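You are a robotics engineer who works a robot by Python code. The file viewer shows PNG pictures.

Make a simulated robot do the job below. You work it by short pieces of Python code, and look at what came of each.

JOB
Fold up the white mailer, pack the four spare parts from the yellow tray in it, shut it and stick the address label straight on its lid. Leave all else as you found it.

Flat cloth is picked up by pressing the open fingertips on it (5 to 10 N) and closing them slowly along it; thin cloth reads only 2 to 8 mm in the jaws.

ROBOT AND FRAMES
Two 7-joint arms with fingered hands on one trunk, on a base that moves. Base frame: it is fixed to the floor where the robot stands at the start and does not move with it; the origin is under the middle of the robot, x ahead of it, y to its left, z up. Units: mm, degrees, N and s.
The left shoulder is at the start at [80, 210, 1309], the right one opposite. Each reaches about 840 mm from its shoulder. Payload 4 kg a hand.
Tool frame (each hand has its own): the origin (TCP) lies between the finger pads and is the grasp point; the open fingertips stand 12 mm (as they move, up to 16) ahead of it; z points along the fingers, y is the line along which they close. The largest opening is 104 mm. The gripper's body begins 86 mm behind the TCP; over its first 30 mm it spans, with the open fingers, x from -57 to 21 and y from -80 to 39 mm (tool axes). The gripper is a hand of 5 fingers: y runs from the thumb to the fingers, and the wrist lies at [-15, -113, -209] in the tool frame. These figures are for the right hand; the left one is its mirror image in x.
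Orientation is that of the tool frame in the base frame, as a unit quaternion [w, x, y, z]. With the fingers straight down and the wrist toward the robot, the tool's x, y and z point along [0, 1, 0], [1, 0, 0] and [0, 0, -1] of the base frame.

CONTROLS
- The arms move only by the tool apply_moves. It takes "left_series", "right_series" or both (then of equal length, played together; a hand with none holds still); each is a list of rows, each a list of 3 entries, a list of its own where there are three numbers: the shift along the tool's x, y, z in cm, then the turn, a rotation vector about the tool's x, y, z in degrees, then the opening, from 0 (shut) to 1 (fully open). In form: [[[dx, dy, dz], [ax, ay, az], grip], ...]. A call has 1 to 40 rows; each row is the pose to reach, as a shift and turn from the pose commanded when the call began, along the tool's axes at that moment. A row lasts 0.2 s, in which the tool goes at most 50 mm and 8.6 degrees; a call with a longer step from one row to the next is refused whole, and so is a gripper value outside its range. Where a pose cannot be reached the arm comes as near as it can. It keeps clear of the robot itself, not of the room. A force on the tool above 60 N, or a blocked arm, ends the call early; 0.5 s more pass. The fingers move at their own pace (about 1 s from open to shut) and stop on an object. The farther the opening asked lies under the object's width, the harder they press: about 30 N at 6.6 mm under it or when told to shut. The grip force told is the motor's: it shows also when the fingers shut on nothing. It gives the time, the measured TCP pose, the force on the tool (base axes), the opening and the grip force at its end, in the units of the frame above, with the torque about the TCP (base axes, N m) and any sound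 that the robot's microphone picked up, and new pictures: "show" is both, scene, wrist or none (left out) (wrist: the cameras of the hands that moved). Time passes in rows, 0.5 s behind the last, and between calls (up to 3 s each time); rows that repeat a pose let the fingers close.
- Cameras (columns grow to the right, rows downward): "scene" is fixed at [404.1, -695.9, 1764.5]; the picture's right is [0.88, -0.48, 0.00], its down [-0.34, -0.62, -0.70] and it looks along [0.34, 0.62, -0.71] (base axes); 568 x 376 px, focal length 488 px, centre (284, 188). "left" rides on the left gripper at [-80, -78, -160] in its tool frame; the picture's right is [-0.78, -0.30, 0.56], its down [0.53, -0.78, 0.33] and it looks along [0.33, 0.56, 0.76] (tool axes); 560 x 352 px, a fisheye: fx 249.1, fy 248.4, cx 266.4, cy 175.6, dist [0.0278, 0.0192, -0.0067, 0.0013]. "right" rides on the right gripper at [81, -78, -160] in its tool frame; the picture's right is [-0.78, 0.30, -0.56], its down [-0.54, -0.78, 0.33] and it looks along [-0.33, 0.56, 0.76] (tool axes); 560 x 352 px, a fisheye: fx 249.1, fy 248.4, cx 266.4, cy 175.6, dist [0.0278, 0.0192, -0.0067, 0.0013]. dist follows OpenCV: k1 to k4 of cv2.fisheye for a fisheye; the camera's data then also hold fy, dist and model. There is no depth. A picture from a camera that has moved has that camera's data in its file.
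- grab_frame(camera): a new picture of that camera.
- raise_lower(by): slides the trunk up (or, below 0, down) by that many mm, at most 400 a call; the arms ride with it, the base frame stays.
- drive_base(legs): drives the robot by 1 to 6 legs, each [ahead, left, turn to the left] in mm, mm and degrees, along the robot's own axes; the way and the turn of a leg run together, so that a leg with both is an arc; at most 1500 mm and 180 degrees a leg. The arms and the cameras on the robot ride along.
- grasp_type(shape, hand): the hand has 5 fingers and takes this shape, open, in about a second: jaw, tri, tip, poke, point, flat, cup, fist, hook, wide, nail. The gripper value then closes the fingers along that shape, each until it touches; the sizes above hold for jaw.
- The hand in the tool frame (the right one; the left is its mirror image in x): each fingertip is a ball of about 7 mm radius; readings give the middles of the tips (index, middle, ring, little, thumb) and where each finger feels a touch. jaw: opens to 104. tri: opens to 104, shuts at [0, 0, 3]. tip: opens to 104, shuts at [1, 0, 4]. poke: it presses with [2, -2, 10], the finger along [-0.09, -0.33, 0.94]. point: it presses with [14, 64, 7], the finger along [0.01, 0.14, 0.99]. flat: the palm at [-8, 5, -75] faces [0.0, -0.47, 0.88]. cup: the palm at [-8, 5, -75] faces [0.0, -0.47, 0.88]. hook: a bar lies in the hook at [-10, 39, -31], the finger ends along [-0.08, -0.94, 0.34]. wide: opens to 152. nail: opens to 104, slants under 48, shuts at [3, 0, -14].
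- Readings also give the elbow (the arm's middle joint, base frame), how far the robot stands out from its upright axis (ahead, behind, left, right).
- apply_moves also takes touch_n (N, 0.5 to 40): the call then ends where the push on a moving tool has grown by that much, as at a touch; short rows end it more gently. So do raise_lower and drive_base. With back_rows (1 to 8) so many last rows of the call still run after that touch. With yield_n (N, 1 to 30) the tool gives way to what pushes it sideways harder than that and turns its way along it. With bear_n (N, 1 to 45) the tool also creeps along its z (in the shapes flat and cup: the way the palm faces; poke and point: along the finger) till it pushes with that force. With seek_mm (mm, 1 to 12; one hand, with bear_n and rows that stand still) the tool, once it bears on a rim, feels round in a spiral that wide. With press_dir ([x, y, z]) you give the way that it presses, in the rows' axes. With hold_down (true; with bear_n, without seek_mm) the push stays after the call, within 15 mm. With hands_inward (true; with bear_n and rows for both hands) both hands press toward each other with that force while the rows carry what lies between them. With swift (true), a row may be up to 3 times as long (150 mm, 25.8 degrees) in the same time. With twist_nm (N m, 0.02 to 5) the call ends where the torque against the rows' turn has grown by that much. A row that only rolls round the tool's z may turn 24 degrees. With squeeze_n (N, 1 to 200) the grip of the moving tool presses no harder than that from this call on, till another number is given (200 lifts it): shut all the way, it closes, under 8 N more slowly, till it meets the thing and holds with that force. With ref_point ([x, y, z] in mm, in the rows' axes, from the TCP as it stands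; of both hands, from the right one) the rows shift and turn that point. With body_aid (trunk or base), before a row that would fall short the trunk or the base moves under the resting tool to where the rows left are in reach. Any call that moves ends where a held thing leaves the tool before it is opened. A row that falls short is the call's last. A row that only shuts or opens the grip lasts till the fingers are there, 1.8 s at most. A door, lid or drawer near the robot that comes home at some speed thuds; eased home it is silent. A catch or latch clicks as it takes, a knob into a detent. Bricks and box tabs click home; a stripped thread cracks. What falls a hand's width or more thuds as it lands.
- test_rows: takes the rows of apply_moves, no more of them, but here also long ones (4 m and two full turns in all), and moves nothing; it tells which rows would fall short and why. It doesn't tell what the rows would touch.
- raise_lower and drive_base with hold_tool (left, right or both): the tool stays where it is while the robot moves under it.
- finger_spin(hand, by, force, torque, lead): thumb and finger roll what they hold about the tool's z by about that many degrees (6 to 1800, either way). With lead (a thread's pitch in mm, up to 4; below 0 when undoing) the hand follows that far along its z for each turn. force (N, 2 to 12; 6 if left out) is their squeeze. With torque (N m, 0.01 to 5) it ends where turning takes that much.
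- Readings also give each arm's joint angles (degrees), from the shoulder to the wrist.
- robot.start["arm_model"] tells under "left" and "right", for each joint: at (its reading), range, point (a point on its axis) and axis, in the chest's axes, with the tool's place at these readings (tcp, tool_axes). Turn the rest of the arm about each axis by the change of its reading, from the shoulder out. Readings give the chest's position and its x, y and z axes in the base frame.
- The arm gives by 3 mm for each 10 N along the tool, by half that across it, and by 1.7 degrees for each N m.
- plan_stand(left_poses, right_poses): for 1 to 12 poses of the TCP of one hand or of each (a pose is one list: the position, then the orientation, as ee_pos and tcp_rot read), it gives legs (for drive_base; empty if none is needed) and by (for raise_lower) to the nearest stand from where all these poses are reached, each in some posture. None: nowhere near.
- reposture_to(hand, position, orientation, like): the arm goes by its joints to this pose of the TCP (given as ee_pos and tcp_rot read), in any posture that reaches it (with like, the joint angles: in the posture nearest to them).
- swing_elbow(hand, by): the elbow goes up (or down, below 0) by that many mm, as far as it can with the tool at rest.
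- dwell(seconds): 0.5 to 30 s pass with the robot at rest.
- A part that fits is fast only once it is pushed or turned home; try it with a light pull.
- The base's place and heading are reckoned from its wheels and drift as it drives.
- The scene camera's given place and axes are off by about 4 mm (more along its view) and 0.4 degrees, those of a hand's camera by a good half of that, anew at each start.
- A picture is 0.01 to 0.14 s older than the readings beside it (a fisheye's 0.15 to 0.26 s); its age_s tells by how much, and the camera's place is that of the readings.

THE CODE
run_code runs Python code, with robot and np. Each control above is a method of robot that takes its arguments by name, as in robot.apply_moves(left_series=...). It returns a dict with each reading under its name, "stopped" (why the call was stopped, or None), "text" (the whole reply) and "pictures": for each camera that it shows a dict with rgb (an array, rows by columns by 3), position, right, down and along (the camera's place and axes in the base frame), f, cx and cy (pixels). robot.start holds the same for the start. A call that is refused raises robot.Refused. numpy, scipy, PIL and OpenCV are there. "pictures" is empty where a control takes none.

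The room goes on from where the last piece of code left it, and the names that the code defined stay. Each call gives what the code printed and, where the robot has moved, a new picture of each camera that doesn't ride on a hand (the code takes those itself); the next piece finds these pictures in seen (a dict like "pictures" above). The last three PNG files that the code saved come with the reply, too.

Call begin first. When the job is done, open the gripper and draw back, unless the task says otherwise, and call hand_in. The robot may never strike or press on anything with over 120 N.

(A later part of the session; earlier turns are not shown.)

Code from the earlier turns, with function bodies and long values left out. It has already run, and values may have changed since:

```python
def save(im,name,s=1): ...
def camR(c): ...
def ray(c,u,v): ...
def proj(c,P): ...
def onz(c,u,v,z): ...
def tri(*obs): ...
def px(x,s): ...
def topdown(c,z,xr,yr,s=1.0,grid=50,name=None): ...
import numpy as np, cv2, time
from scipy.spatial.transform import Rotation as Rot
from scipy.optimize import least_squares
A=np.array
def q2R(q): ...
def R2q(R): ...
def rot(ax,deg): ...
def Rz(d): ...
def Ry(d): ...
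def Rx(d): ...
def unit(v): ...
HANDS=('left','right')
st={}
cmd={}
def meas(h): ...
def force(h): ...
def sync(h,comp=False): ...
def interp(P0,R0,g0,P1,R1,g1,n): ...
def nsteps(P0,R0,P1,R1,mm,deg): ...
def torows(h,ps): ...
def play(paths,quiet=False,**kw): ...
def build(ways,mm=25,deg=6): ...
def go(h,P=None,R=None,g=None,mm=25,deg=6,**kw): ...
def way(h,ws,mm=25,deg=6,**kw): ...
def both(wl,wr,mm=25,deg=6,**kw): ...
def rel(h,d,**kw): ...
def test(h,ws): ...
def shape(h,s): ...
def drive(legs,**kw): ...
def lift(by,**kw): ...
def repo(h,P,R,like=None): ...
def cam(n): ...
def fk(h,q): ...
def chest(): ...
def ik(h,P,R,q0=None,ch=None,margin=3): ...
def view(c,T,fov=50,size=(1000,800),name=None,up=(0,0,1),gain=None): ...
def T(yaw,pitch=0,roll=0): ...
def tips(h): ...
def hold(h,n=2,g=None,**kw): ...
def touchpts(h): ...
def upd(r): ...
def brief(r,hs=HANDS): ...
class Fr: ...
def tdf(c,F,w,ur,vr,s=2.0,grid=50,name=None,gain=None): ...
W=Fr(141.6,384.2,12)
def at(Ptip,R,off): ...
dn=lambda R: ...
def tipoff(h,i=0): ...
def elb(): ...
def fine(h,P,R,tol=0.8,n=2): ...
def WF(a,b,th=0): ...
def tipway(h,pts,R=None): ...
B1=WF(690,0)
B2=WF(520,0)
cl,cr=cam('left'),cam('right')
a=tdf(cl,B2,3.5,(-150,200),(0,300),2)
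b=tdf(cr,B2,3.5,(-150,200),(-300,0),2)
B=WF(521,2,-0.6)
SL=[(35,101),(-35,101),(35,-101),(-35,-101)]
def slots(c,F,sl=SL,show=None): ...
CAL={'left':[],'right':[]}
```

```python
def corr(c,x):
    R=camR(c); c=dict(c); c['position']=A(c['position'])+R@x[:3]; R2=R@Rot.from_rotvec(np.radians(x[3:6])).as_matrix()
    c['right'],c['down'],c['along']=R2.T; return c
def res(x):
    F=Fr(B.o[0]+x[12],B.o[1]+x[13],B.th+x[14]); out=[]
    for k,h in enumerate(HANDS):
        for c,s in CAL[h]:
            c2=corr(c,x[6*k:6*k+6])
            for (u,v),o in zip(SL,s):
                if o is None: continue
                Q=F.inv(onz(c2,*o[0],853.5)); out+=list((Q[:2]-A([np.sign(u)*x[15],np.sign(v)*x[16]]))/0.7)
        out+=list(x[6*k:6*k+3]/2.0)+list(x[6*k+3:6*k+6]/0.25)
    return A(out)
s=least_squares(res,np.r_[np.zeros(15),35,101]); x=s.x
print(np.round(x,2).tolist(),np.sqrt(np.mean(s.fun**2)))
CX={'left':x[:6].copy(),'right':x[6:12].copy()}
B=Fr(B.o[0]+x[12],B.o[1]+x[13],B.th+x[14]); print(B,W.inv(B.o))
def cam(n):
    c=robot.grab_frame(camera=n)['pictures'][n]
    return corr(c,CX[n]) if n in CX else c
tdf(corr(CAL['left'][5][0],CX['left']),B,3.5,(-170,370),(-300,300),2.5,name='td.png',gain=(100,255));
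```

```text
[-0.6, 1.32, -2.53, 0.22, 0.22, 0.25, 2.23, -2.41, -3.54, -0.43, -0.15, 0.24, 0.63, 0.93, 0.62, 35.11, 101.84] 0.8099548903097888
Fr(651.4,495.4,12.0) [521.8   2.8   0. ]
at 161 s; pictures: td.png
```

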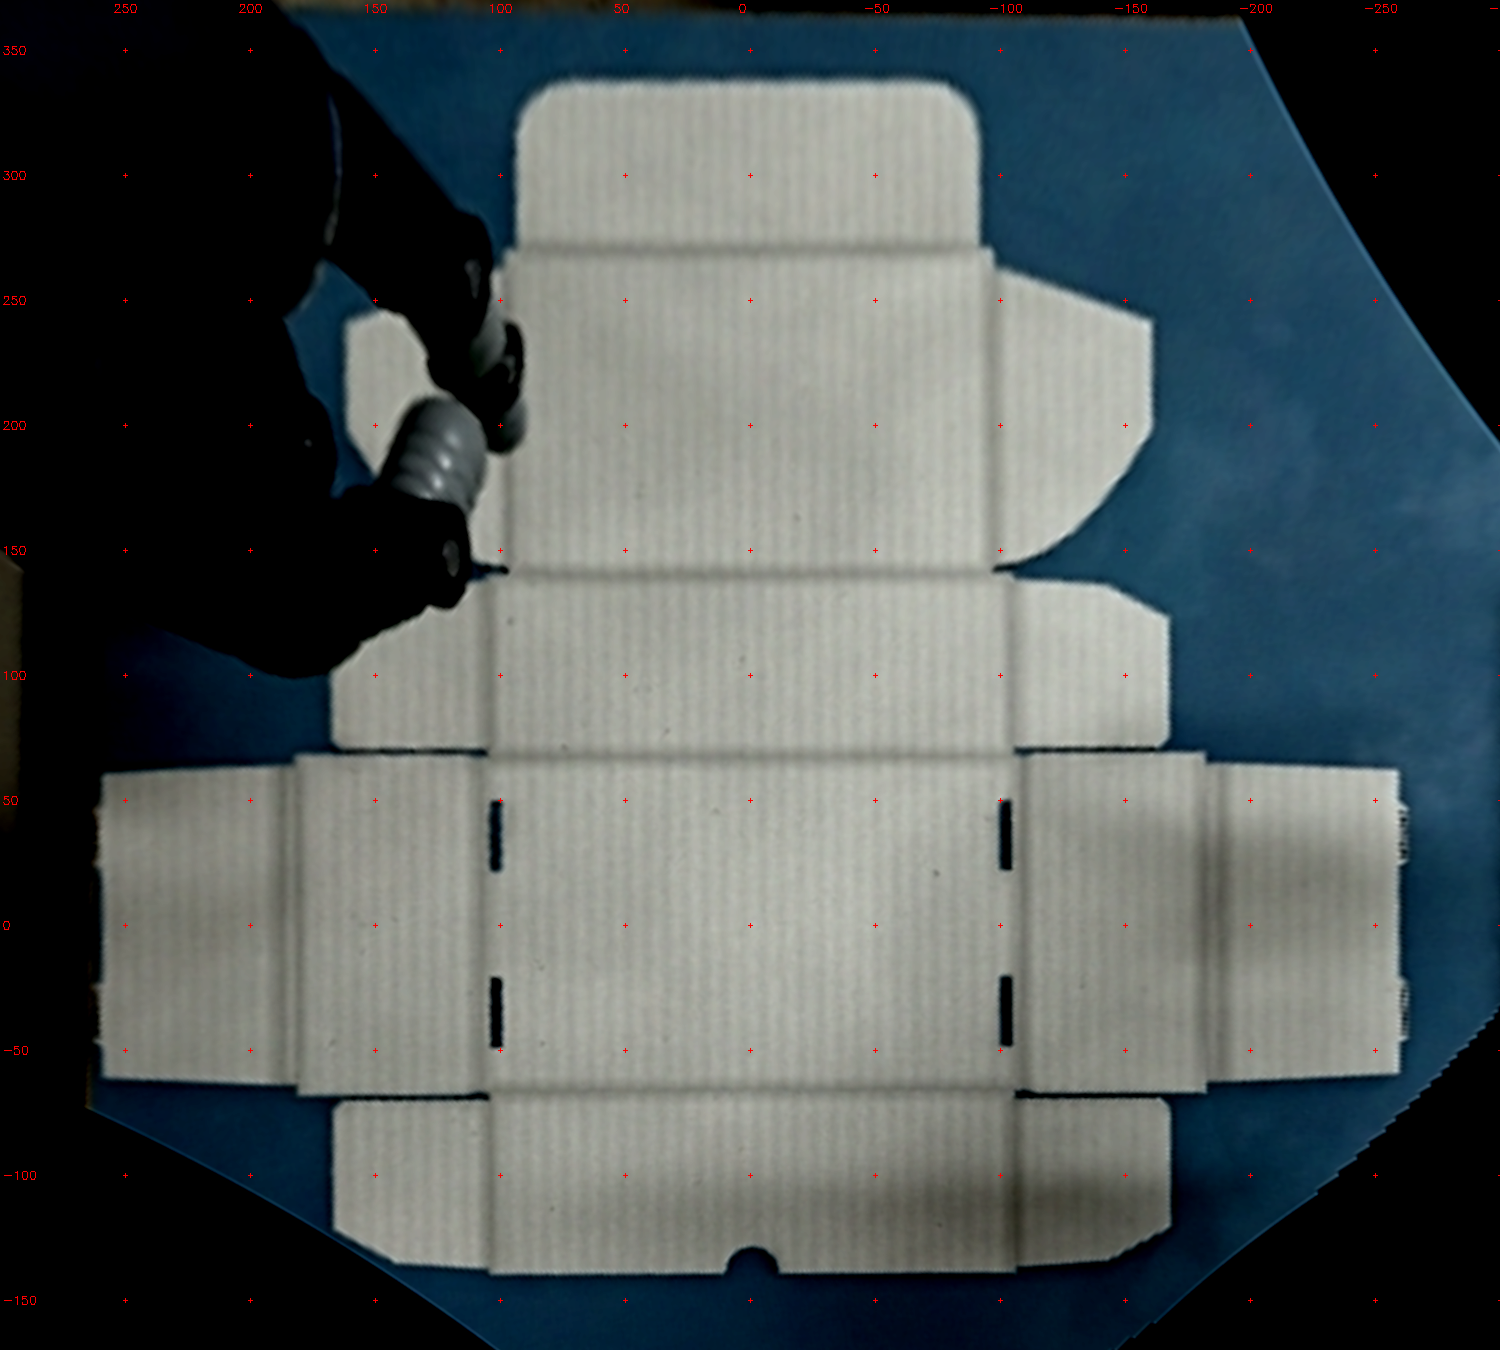

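```python
go('right',B(-100,-50,100),B.T(0,3),quiet=True)
shape('right','nail'); hold('right',2,g=0.42); print(st['right_fingertips'])
Rn=B.T(0,3)
fine('right',at(B(-158,-40,25),Rn,tipoff('right',4)),Rn)
print(B.inv(tips('right')), st['right_joint angles']); elb()
Rl=B.T(-70,10)
test('left',[(B(-70,120,70),Rl)])
```

```text
right nail [[1.3, 57.7, 2.2], [-8.8, -4.4, -48.2], [-24.4, -8.6, -55.1], [-36.5, -9.8, -63.4], [0.6, -56.4, 3.4]] None
t=164.8  | R P[567.4, 425.5, 948.0] F[0.1, 0.0, -0.4] op43.8 gf0.0
    left_mean force: [0.15, 0.13, -0.22]
    right_mean force: [0.28, 0.01, -0.06]
[[1.6, 28.6, -14.7], [-8.5, -3.7, -45.9], [-24.6, -7.1, -55.2], [-35.1, -8.2, -61.4], [1.3, -30.6, -15.4]]
[[ -98.8  -39.9   27.7]
 [-132.8  -50.1   57. ]
 [-136.7  -66.2   66. ]
 [-138.2  -76.7   72.1]
 [-158.   -40.2   25. ]] [20.6, -9.1, -53.8, 104.7, -29.1, -64.9, 34.7]
elbows [array([161., 248., 151.]), array([  16., -209.,  147.])]
every row is in reach
left fingertips at the last pose, as now bent (base frame): [[580.0, 538.0, 931.0], [558.0, 616.0, 976.0], [570.0, 627.0, 979.0], [579.0, 635.0, 984.0], [558.0, 566.0, 952.0]]
at 167 s; pictures: scene
```

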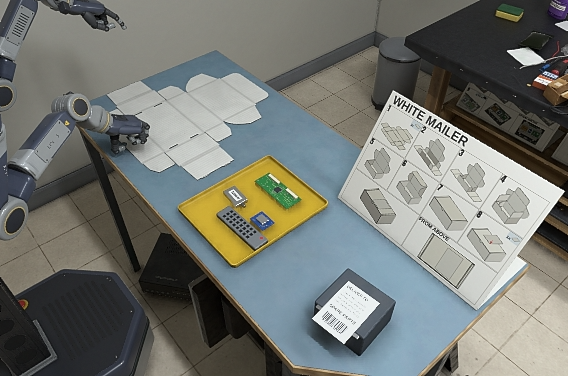

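```python
sync('left')
Rl=B.T(-65,0)
go('left',at(B(30,55,60),Rl,tipoff('left')),Rl,quiet=True)
fine('left',at(B(30,55,18),Rl,tipoff('left')),Rl)
rel('left',[0,0,-14],mm=2,touch_n=3)
hold('left',5,bear_n=7,press_dir=dn(Rl),hold_down=True)
sync('right')
rel('right',[0,0,-22],mm=2,touch_n=2.5); print(B.inv(tips('right')))
cl,cr=cam('left'),cam('right')
save(np.vstack([cl['rgb'],cr['rgb']]),'l2.png',2)
view(cl,B(-140,-40,10),30,(900,600),'v.png');view(cr,B(-140,-40,10),35,(900,600),'v2.png');
```

```text
t=172.4 STOP:stopped in row 7 (left hand): the force on the tool changed by as much as was asked; the commanded pose now li | L P[642.9, 613.9, 858.4] F[-0.4, 0.1, 1.6] op0.0 gf0.0 touch[[668.6, 555.9, 853.1], None, None, None, None]
t=173.6  | L P[642.3, 613.5, 857.2] F[-1.5, 1.5, 5.4] op96.1 gf0.1 touch[[669.0, 550.8, 853.1], None, None, None, None]
    left_mean force: [-0.82, 1.22, 5.1]
    left_still pressing with: 7
    right_mean force: [0.17, 0.05, 0.15]
t=176.3 STOP:stopped in row 11 (right hand): the force on the tool changed by as much as was asked; the commanded pose now  | R P[535.9, 430.0, 844.3] F[0.1, -1.0, 1.1] op44.0 gf0.1 touch[[560.0, 439.9, 852.1], None, None, None, None]
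    left_still pressing with: 7
[[ -99.   -38.4   10.7]
 [-133.1  -48.6   39.9]
 [-137.   -64.8   48.8]
 [-138.5  -75.3   54.9]
 [-158.1  -38.7    7.8]]
at 176 s; pictures: scene, l2.png, v.png, v2.png
```

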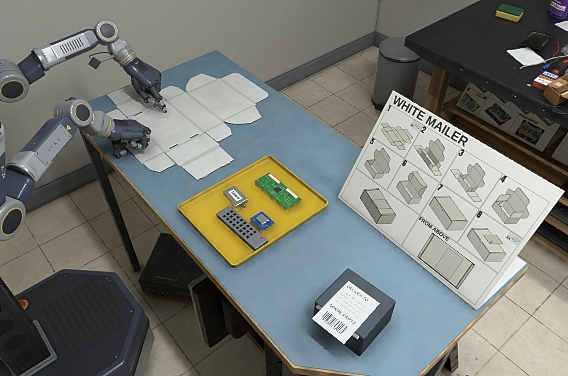

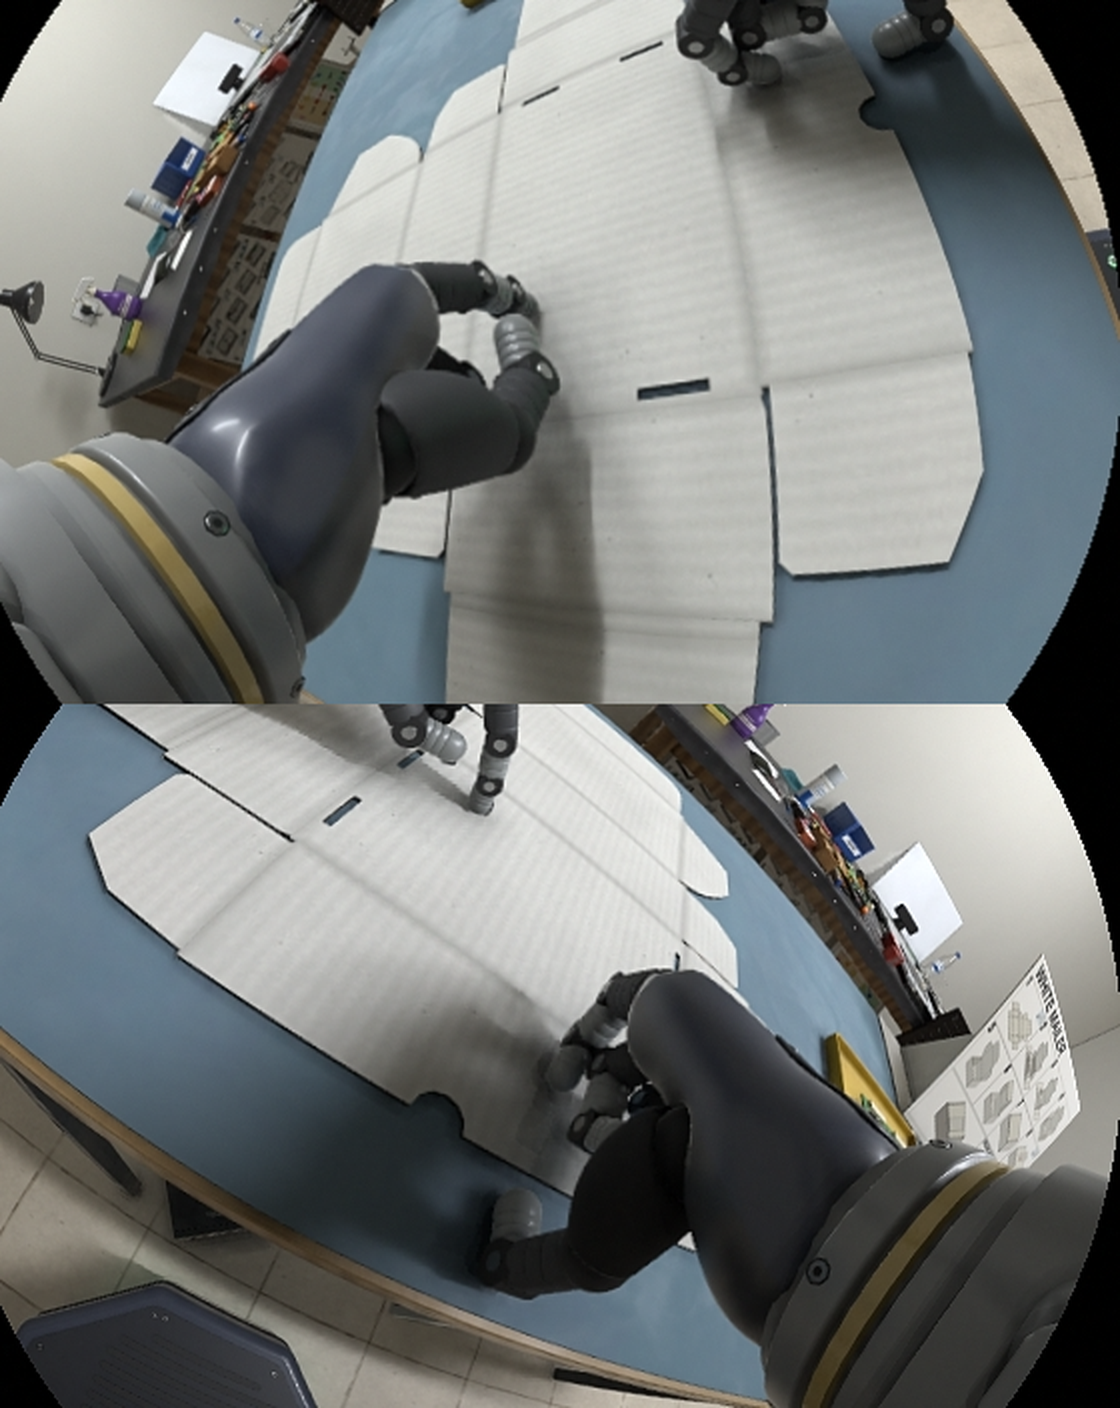

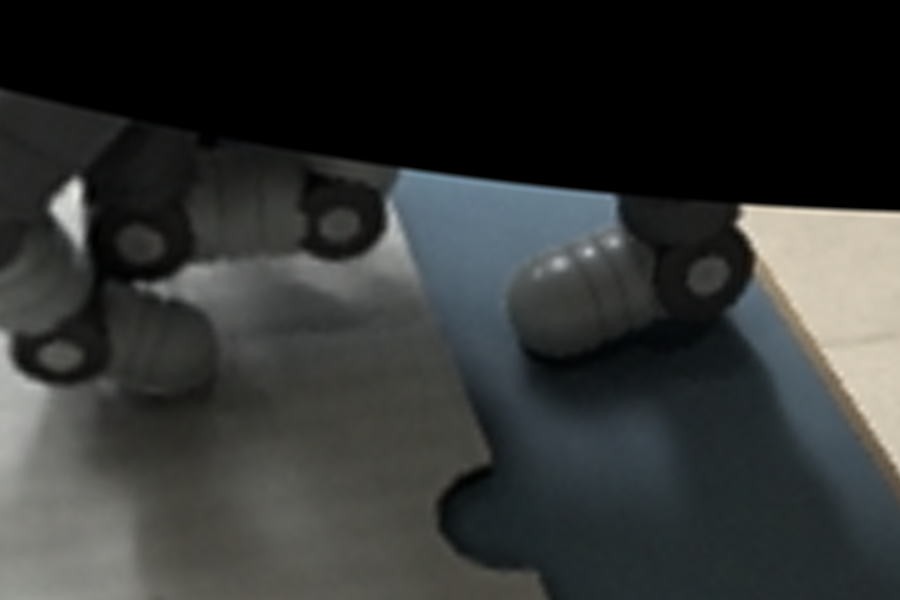

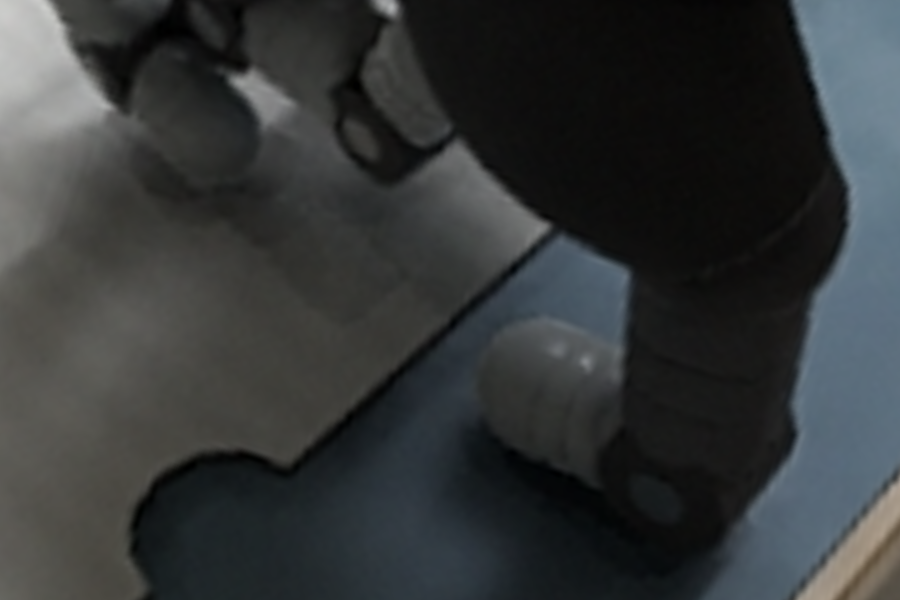

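```python
Rn=B.T(0,7)
rel('right',[0,0,4],quiet=True)
go('right',at(B(-156,-40,11),Rn,tipoff('right',4)),Rn,quiet=True); sync('right')
rel('right',[0,0,-8],mm=1,touch_n=2)
hold('right',4,bear_n=2,press_dir=dn(Rn)); print(B.inv(tips('right'))[[0,4]])
ims=[]
for i in range(4):
    rel('right',B.d(4,0),mm=1.5,bear_n=2,press_dir=dn(Rn)); print(B.inv(tips('right'))[[0,4]].round(1).tolist())
    ims.append(view(cam('left'),B(-135,-40,10),22,(600,400))['rgb'])
save(np.vstack([np.hstack(ims[:2]),np.hstack(ims[2:])]),'v.png')
```

```text
t=179.5 STOP:stopped in row 7 (right hand): the force on the tool changed by as much as was asked; the commanded pose now l | R P[539.3, 427.5, 846.6] F[0.4, 0.7, 1.5] op44.5 gf0.0 touch[None, None, None, None, [507.3, 418.0, 850.0]]
    left_still pressing with: 7
t=180.5  | R P[539.2, 427.6, 846.3] F[-0.8, 1.1, 2.8] op44.5 gf0.0 touch[None, None, None, None, [507.0, 418.4, 849.3]]
    left_mean force: [-0.79, 0.8, 6.65]
    left_still pressing with: 7
    right_mean force: [-0.41, 0.68, 1.39]
[[ -96.7  -42.3   12.8]
 [-156.1  -41.7    8.1]]
t=181.4  | R P[543.0, 429.8, 845.7] F[-0.4, -0.2, 2.2] op44.5 gf0.0 touch[None, None, None, None, [510.4, 420.5, 848.1]]
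    left_still pressing with: 7
[[-92.5, -40.9, 12.2], [-151.9, -40.3, 7.5]]
t=182.5  | R P[547.7, 430.6, 846.8] F[-0.6, 0.6, 1.9] op44.5 gf0.1 touch[None, None, None, None, [515.6, 420.1, 849.2]]
    left_still pressing with: 7
[[-87.8, -41.1, 13.3], [-147.1, -40.5, 8.6]]
t=183.6  | R P[549.4, 431.3, 846.6] F[-4.7, -1.4, 2.6] op44.1 gf0.1 touch[None, None, None, None, [521.7, 423.8, 850.3]]
    left_still pressing with: 7
[[-85.9, -40.7, 13.0], [-145.7, -40.4, 8.5]]
t=184.7  | R P[554.4, 431.5, 845.6] F[-5.4, -2.9, 0.3] op44.1 gf0.1 touch[None, None, None, None, [531.2, 423.5, 849.4]]
    left_still pressing with: 7
[[-80.9, -41.6, 12.0], [-139.0, -42.9, 8.0]]
at 185 s; pictures: scene, v.png
```

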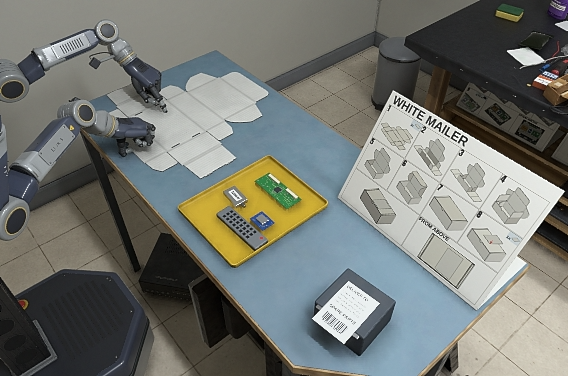

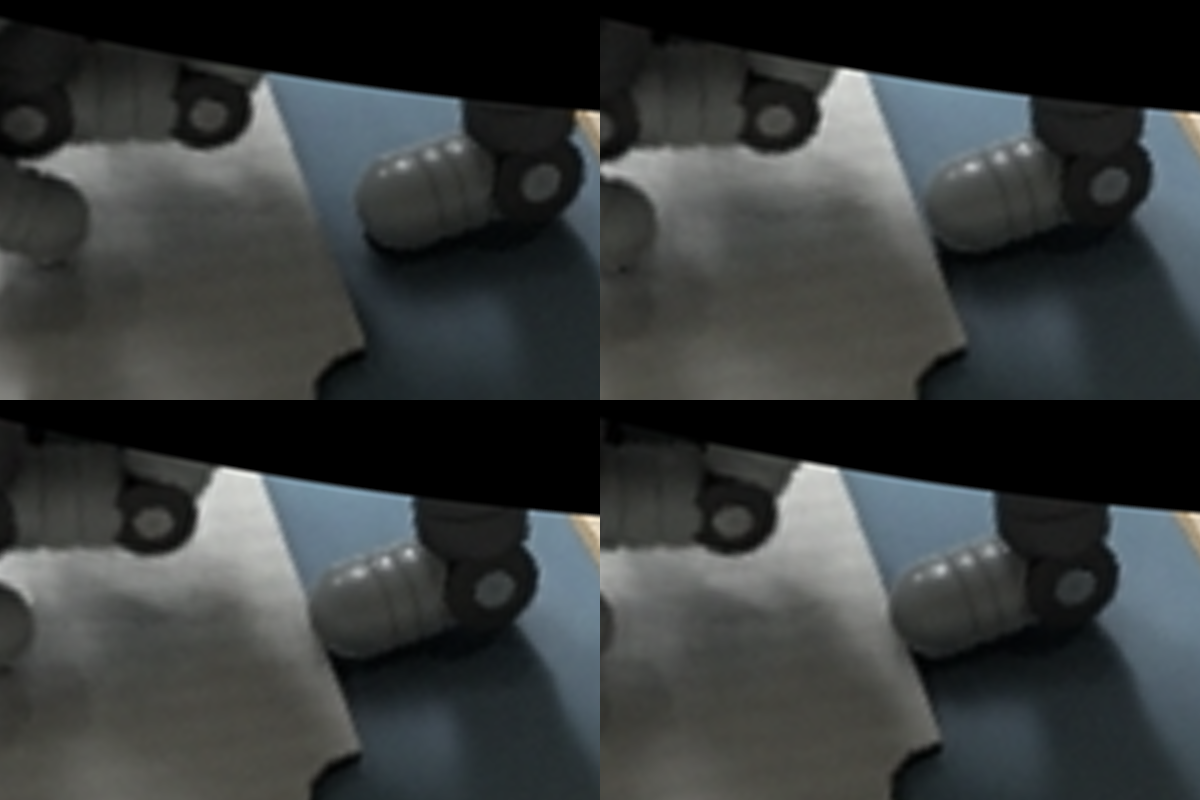

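```python
ims=[]
for i in range(4):
    rel('right',B.d(1.0,0,3.5),mm=1.2); print(B.inv(tips('right'))[[0,4]].round(1).tolist())
    ims.append(view(cam('left'),B(-125,-40,10),30,(600,400))['rgb'])
save(np.vstack([np.hstack(ims[:2]),np.hstack(ims[2:])]),'v.png')
cl,cr=cam('left'),cam('right')
save(np.vstack([cl['rgb'],cr['rgb']]),'l2.png',2)
```

```text
t=186.0  | R P[554.3, 431.1, 850.0] F[-3.6, -2.3, -1.0] op44.1 gf0.1 touch[None, None, None, None, [530.2, 423.8, 854.7]]
    left_still pressing with: 7
[[-81.1, -42.0, 16.4], [-140.2, -41.3, 11.6]]
t=187.2  | R P[556.1, 430.5, 852.0] F[-2.2, -0.2, -2.3] op44.2 gf0.2 touch[None, None, None, None, [531.4, 422.6, 856.8]]
    left_still pressing with: 7
[[-79.5, -42.9, 18.4], [-138.1, -42.7, 13.3]]
t=188.4  | R P[558.7, 431.6, 858.1] F[-0.9, -0.3, 0.1] op44.2 gf0.1
    left_still pressing with: 7
[[-76.8, -42.3, 24.6], [-135.4, -42.3, 19.3]]
t=189.7  | R P[559.6, 432.0, 861.2] F[0.2, -0.4, 1.5] op44.2 gf0.1
    left_still pressing with: 7
[[-75.8, -42.1, 27.7], [-134.4, -42.1, 22.5]]
at 190 s; pictures: scene, v.png, l2.png
```

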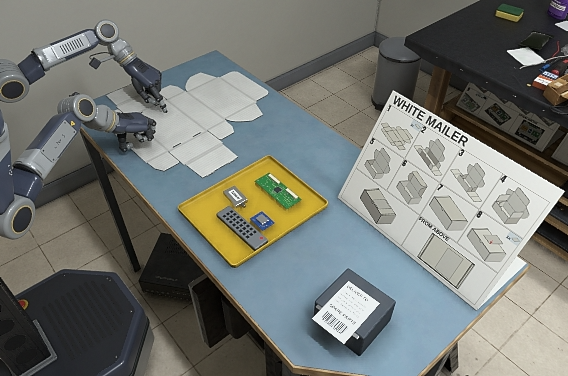

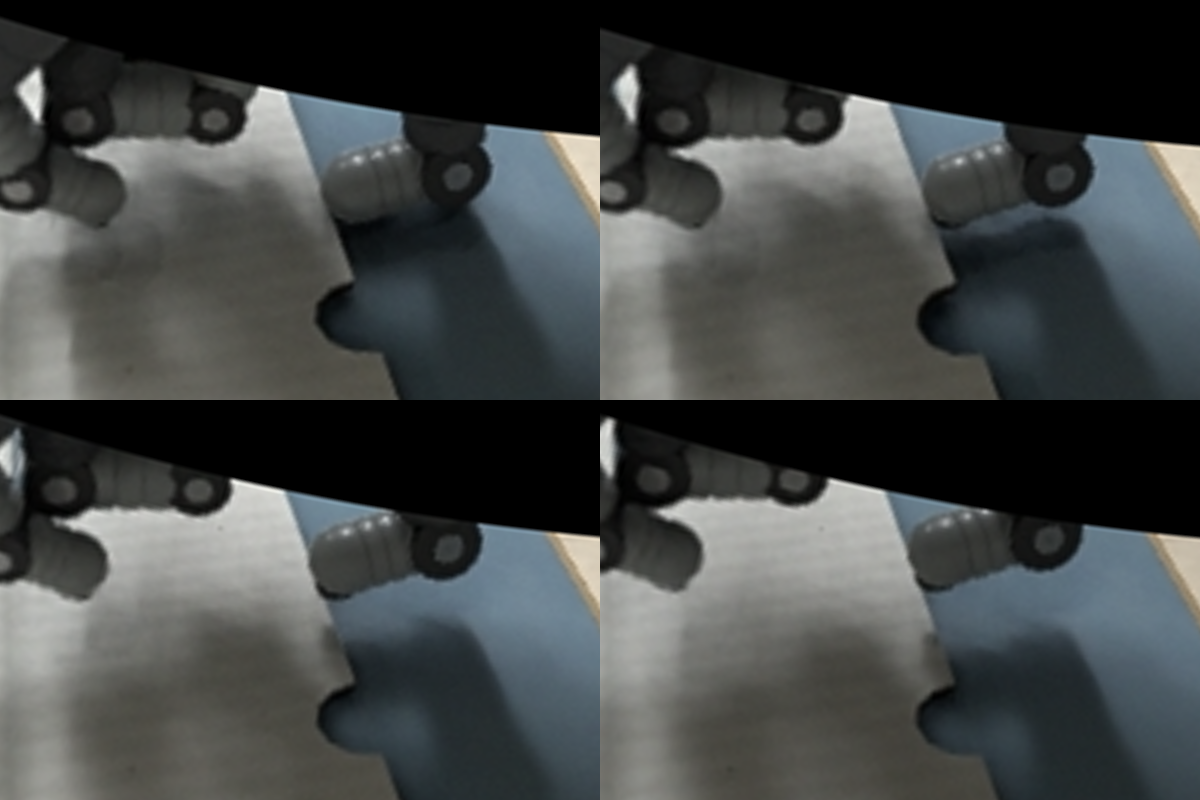

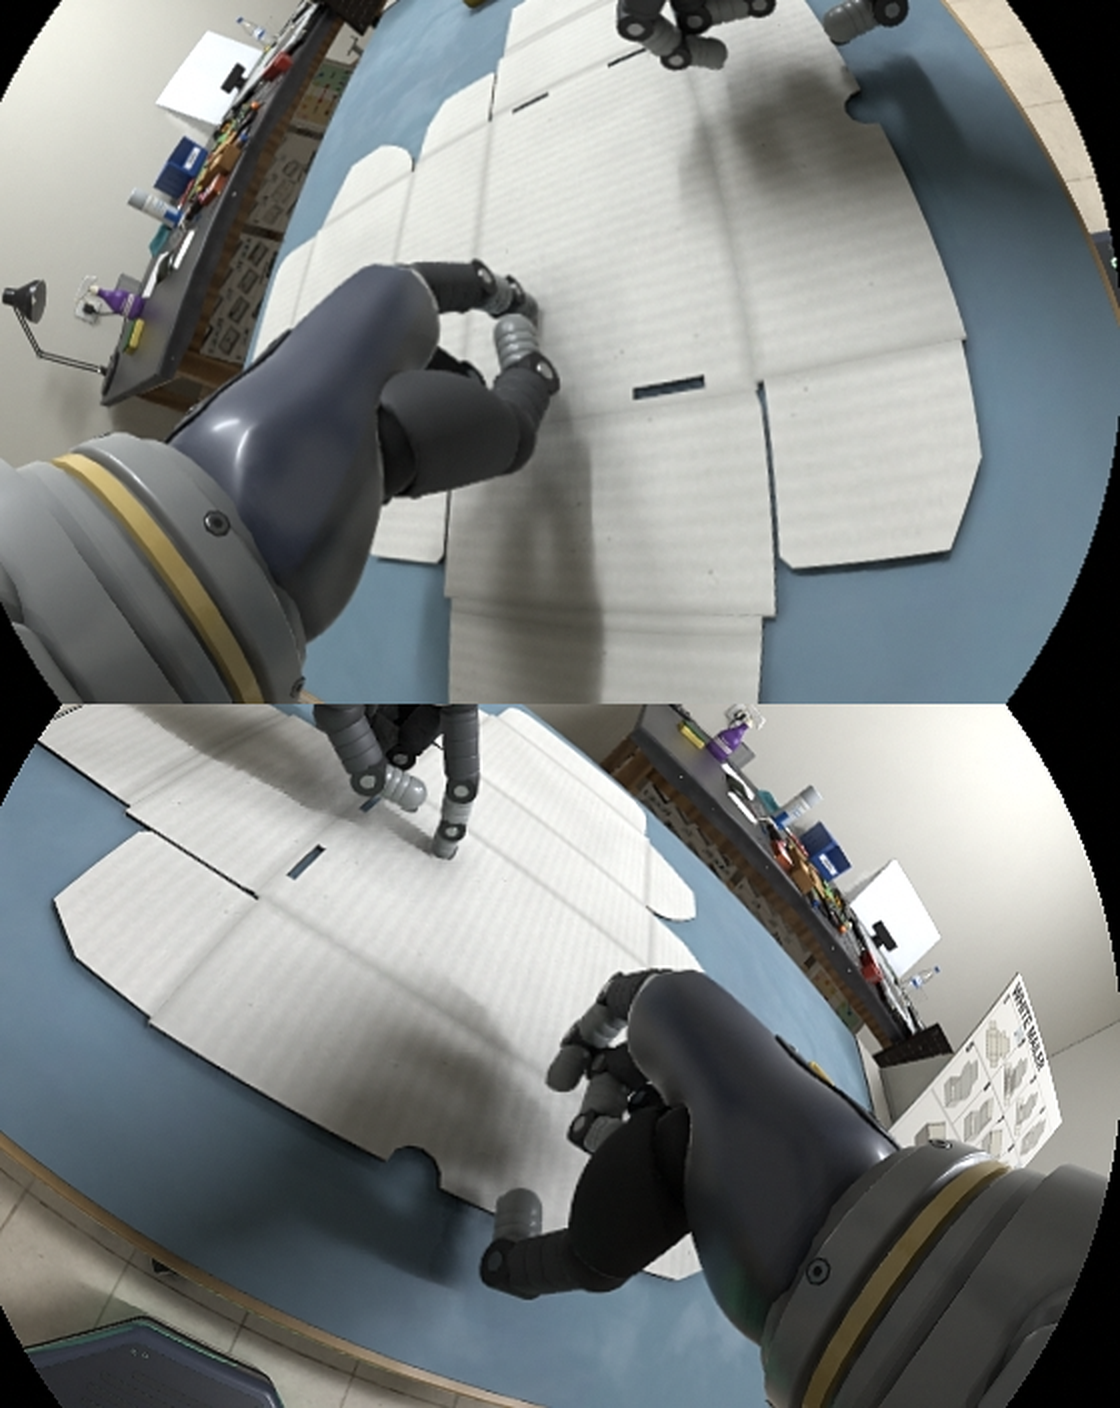

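```python
HZ=2.0  # hinge height above table
def hinge(p,ax,deg):
    M=np.eye(4); R=rot(ax,deg); M[:3,:3]=R; M[:3,3]=A(p)-R@A(p); return M
ANG0=dict(f=0,b=0,lid=0,tuck=0,**{k+s:0 for k in ('ef','eb','o','s','i','w') for s in 'LR'})
def panels(F,a):
    a={**ANG0,**a}; M0=np.eye(4); M0[:3,:3]=F.R; M0[:3,3]=F.o; out={}
    def add(n,M,pts): out[n]=(M,A([[u,v,3.2] for u,v in pts],float))
    add('base',M0,[(-66.5,-108.5),(66.5,-108.5),(66.5,108.5),(-66.5,108.5)])
    Mf=M0@hinge((-66.5,0,HZ),(0,1,0),a['f']); add('f',Mf,[(-66.5,104.5),(-139.5,104.5),(-139.5,10),(-129,0),(-139.5,-10),(-139.5,-104.5),(-66.5,-104.5)])
    Mb=M0@hinge((66.5,0,HZ),(0,-1,0),a['b']); add('b',Mb,[(66.5,104.5),(140.5,104.5),(140.5,-104.5),(66.5,-104.5)])
    Ml=Mb@hinge((140.5,0,HZ),(0,-1,0),a['lid']); add('lid',Ml,[(140.5,97),(270,97),(270,-97),(140.5,-97)])
    Mt=Ml@hinge((270,0,HZ),(0,-1,0),a['tuck']); add('tuck',Mt,[(270,92),(320,92),(333,87),(338,76),(338,-76),(333,-87),(320,-92),(270,-92)])
    for s,k in (('L',1),('R',-1)):
        ax=(k,0,0)
        add('ef'+s,Mf@hinge((0,k*104.5,HZ),ax,a['ef'+s]),[(-70,k*104.5),(-70,k*167.5),(-121,k*167.5),(-134.5,k*143),(-137,k*104.5)])
        add('eb'+s,Mb@hinge((0,k*104.5,HZ),ax,a['eb'+s]),[(71,k*104.5),(71,k*167.5),(122,k*167.5),(135.5,k*143),(138,k*104.5)])
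        add('w'+s,Ml@hinge((0,k*97,HZ),ax,a['w'+s]),[(143,k*97),(149,k*118),(168,k*140),(198,k*161),(242,k*161),(263,k*97)])
        Mo=M0@hinge((0,k*108.5,HZ),ax,a['o'+s]); add('o'+s,Mo,[(-68,k*108.5),(-68,k*182),(68,k*182),(68,k*108.5)])
        Ms=Mo@hinge((0,k*182,HZ),ax,a['s'+s]); add('s'+s,Ms,[(-64,k*182),(-64,k*190),(64,k*190),(64,k*182)])
        Mi=Ms@hinge((0,k*190,HZ),ax,a['i'+s]); add('i'+s,Mi,[(-64,k*190),(-61,k*259.5),(61,k*259.5),(64,k*190)])
    return out
def mp(F,a,n,u,v,w=3.2):
    M=panels(F,a)[n][0]; return M[:3,:3]@A([u,v,w],float)+M[:3,3]
def overlay(c,F,a,s=2,only=None,name=None,col=(255,0,0)):
    im=cv2.resize(np.ascontiguousarray(c['rgb']),None,fx=s,fy=s,interpolation=cv2.INTER_CUBIC) if s!=1 else c['rgb'].copy()
    for n,(M,pts) in panels(F,a).items():
        if only and n not in only: continue
        P=pts@M[:3,:3].T+M[:3,3]
        for p0,p1 in zip(P,np.roll(P,-1,0)):
            k=max(2,int(np.linalg.norm(p1-p0)/4)); Q=p0+np.linspace(0,1,k)[:,None]*(p1-p0)
            if 'model' not in c and ((Q-c['position'])@c['along']).min()<5: continue
            for q in (proj(c,Q)+.5)*s-.5:
                if abs(q).max()<5000: cv2.circle(im,(int(round(q[0]*8)),int(round(q[1]*8))),7,col,-1,cv2.LINE_AA,3)
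    if name: save(im,name)
    return im
def locate(cs,F,sl=SL):
    X=[];Y=[]
    for c in cs:
        for (u,v),o in zip(sl,slots(c,F,sl)):
            if o is not None: X.append((u,np.sign(v)*101.9)); Y.append(o[1])
    X=A(X,float);Y=A(Y)
    if len(X)<2: print('few slots',len(X),Y); return F
    def f(x): return (X@Rz(x[2])[:2,:2].T+x[:2]-Y).ravel()
    s=least_squares(f,[0,0,0]); o=F(*s.x[:2]); print('slots',len(X),'shift',s.x.round(1),'res',np.abs(s.fun).max().round(1))
    return Fr(o[0],o[1],F.th+s.x[2])
Bg=Fr(*B(5,3)[:2],B.th+2.5)
B=locate([cl,cr],Bg); print(B,W.inv(B.o))
save(np.vstack([overlay(cl,B,{}),overlay(cr,B,{})]),'l2.png')
```

```text
slots 3 shift [ 1.7 -4.6 -0.5] res 1.2
Fr(658.5,495.4,14.0) [528.7   1.3   0. ]
at 190 s; pictures: l2.png
```

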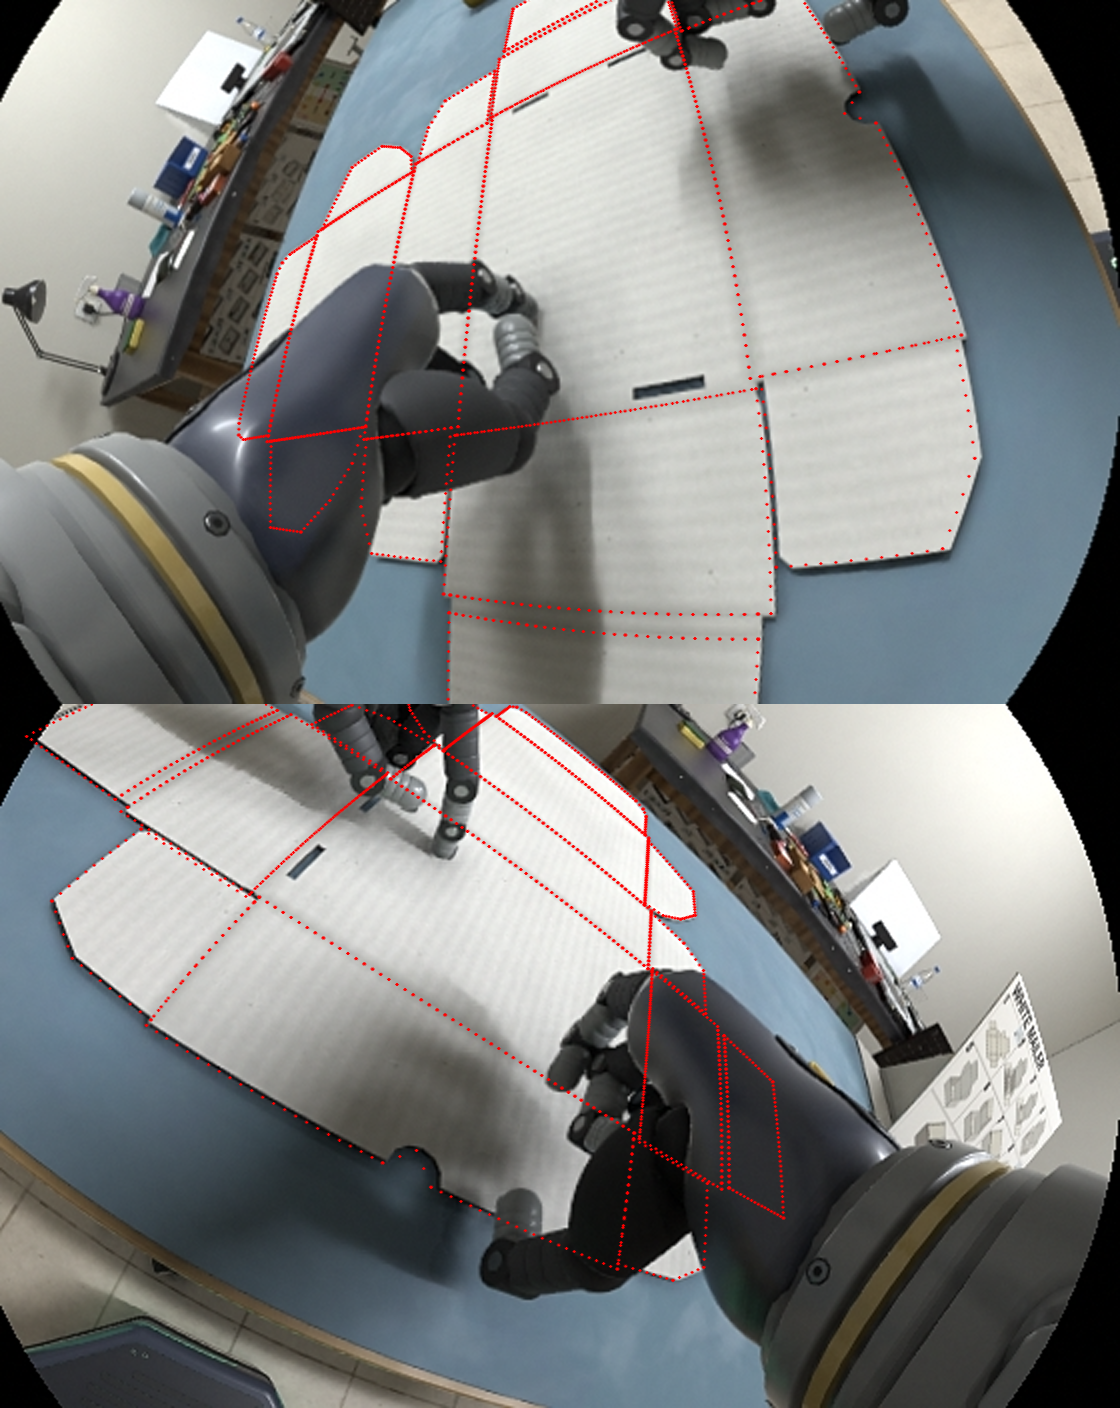

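```python
hold('left',5,bear_n=16,press_dir=dn(cmd['left'][1]),hold_down=True)
Rn=B.T(0,7); sync('right')
go('right',at(B(-156,-35,20),Rn,tipoff('right',4)),Rn,quiet=True)
go('right',at(B(-156,-35,11),Rn,tipoff('right',4)),Rn,quiet=True); sync('right')
rel('right',[0,0,-8],mm=1,touch_n=2)
hold('right',4,bear_n=3,press_dir=dn(Rn)); print(B.inv(tips('right'))[[0,4]])
ims=[]
for i in range(4):
    rel('right',B.d(3.5,0),mm=1.5,bear_n=3,press_dir=dn(Rn)); print(B.inv(tips('right'))[[0,4]].round(1).tolist())
    ims.append(view(cam('left'),B(-135,-40,10),22,(600,400))['rgb'])
save(np.vstack([np.hstack(ims[:2]),np.hstack(ims[2:])]),'v.png')
```

```text
t=191.2  | L P[645.3, 613.2, 856.5] F[-1.9, 3.5, 15.8] op0.0 gf0.1 touch[[672.4, 549.1, 853.5], None, None, None, None]
    left_mean force: [-0.32, 2.04, 13.53]
    left_still pressing with: 16
    right_mean force: [0.15, -0.08, 0.08]
t=194.8 STOP:stopped in row 5 (right hand): the force on the tool changed by as much as was asked; the commanded pose now l | R P[545.0, 430.1, 846.1] F[1.4, 0.8, 1.2] op44.2 gf0.0 touch[None, None, None, None, [512.7, 419.6, 849.3]]
    left_still pressing with: 16
t=195.8  | R P[545.3, 430.0, 846.2] F[-1.2, 0.7, 2.8] op43.6 gf0.1 touch[None, None, None, None, [513.1, 420.7, 849.1]]
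    left_mean force: [-0.67, 1.61, 14.78]
    left_still pressing with: 16
    right_mean force: [-0.22, -0.28, 3.06]
[[ -98.6  -35.5   12.8]
 [-157.1  -34.9    7.2]]
t=196.5  | R P[545.6, 431.0, 847.0] F[-1.4, 0.2, 3.0] op43.6 gf0.0 touch[None, None, None, None, [513.1, 421.0, 850.2]]
    left_still pressing with: 16
[[-98.0, -34.5, 13.6], [-156.6, -34.0, 7.4]]
t=197.4  | R P[552.1, 431.3, 846.5] F[-1.8, -0.4, 3.0] op44.2 gf0.1 touch[None, None, None, None, [519.6, 419.9, 849.8]]
    left_still pressing with: 16
[[-91.7, -35.8, 13.2], [-150.5, -34.9, 7.4]]
t=198.5  | R P[556.0, 432.3, 847.3] F[-1.1, -0.8, 5.4] op44.3 gf0.1 touch[None, None, None, None, [524.4, 421.0, 849.7]]
    left_still pressing with: 16
[[-87.6, -35.8, 13.9], [-146.7, -36.1, 8.4]]
t=199.4  | R P[557.2, 431.6, 846.6] F[-4.4, -2.5, 4.0] op43.8 gf0.2 touch[None, None, None, None, [527.7, 423.3, 851.2]]
    left_still pressing with: 16
[[-86.6, -36.8, 13.2], [-146.0, -35.4, 7.8]]
at 199 s; pictures: scene, v.png
```

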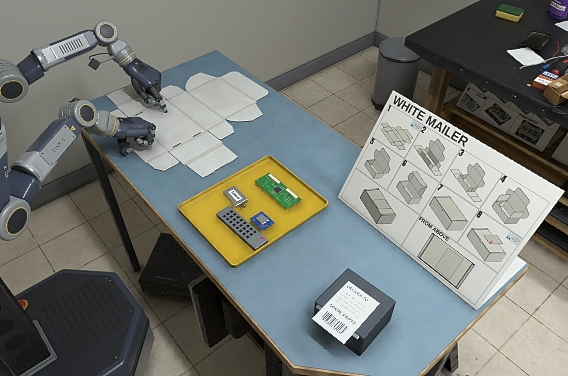

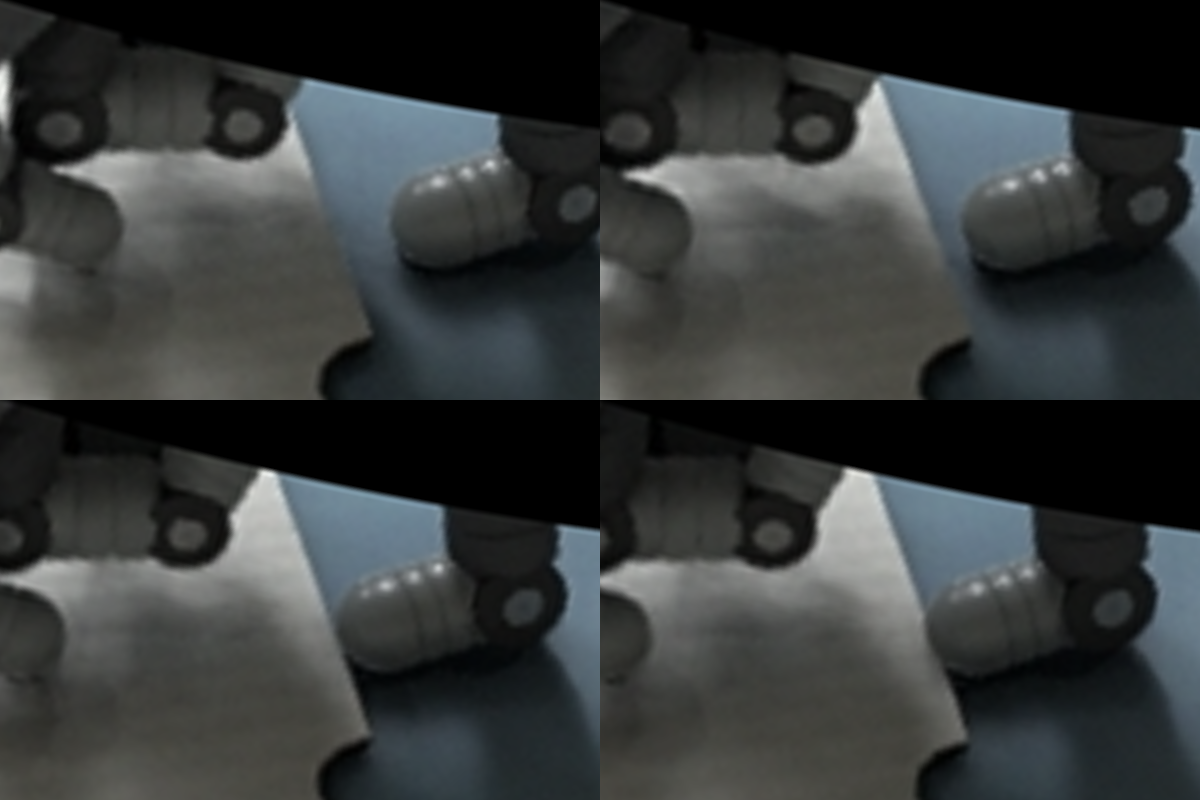

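```python
def tdir(h,d): return [float(x) for x in cmd[h][1].T@unit(d)]
hold('right',5,bear_n=8,press_dir=tdir('right',B.d(1,0,0)))
ims=[]
for t0,t1 in [(0,6),(6,12),(12,20),(20,30)]:
    a0,a1=np.radians([t0,t1]); d=B.d(-75*(np.cos(a1)-np.cos(a0)),0,75*(np.sin(a1)-np.sin(a0))); m=(a0+a1)/2
    r=rel('right',d,mm=1.5,bear_n=8,press_dir=tdir('right',B.d(np.cos(m),0,-np.sin(m)))); print(B.inv(tips('right'))[[0,4]].round(1).tolist())
    ims.append(view(cam('left'),B(-115,-40,10),45,(600,400))['rgb'])
    if force('right')@B.d(-np.cos(m),0,np.sin(m))<3: print('lost'); break
while len(ims)<4: ims.append(ims[-1]*0)
save(np.vstack([np.hstack(ims[:2]),np.hstack(ims[2:])]),'v.png')
cl,cr=cam('left'),cam('right')
save(np.vstack([overlay(cl,B,{'f':30}),overlay(cr,B,{'f':30})]),'l2.png')
```

```text
t=200.7  | R P[556.7, 431.7, 846.4] F[-9.0, -4.7, 4.6] op44.2 gf0.1 touch[None, None, None, None, [529.8, 422.9, 850.6]]
    left_mean force: [0.39, 1.7, 14.89]
    left_still pressing with: 16
    right_mean force: [-7.61, -3.45, 4.64]
t=202.3  | R P[557.8, 432.1, 852.5] F[-6.1, -2.1, -0.6] op44.2 gf0.1 touch[None, None, None, None, [534.2, 424.2, 856.6]]
    left_still pressing with: 16
[[-86.0, -36.4, 19.2], [-145.2, -35.4, 13.8]]
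t=203.9  | R P[558.8, 431.7, 859.6] F[-7.3, -5.5, -1.4] op44.2 gf0.1 touch[None, None, None, None, [535.6, 422.9, 863.8]]
    left_still pressing with: 16
[[-85.1, -37.1, 26.3], [-143.4, -36.8, 21.0]]
t=205.6  | R P[560.8, 434.3, 869.7] F[-6.9, -3.0, -1.1] op44.6 gf0.1 touch[None, None, None, None, [536.4, 426.5, 872.4]]
    left_still pressing with: 16
[[-82.6, -35.0, 36.5], [-141.7, -32.4, 30.8]]
t=207.8  | R P[582.7, 438.3, 876.9] F[0.0, -0.7, -0.8] op43.9 gf0.1
    left_still pressing with: 16
[[-60.4, -36.4, 43.7], [-119.2, -35.3, 37.5]]
lost
at 208 s; pictures: scene, v.png, l2.png
```

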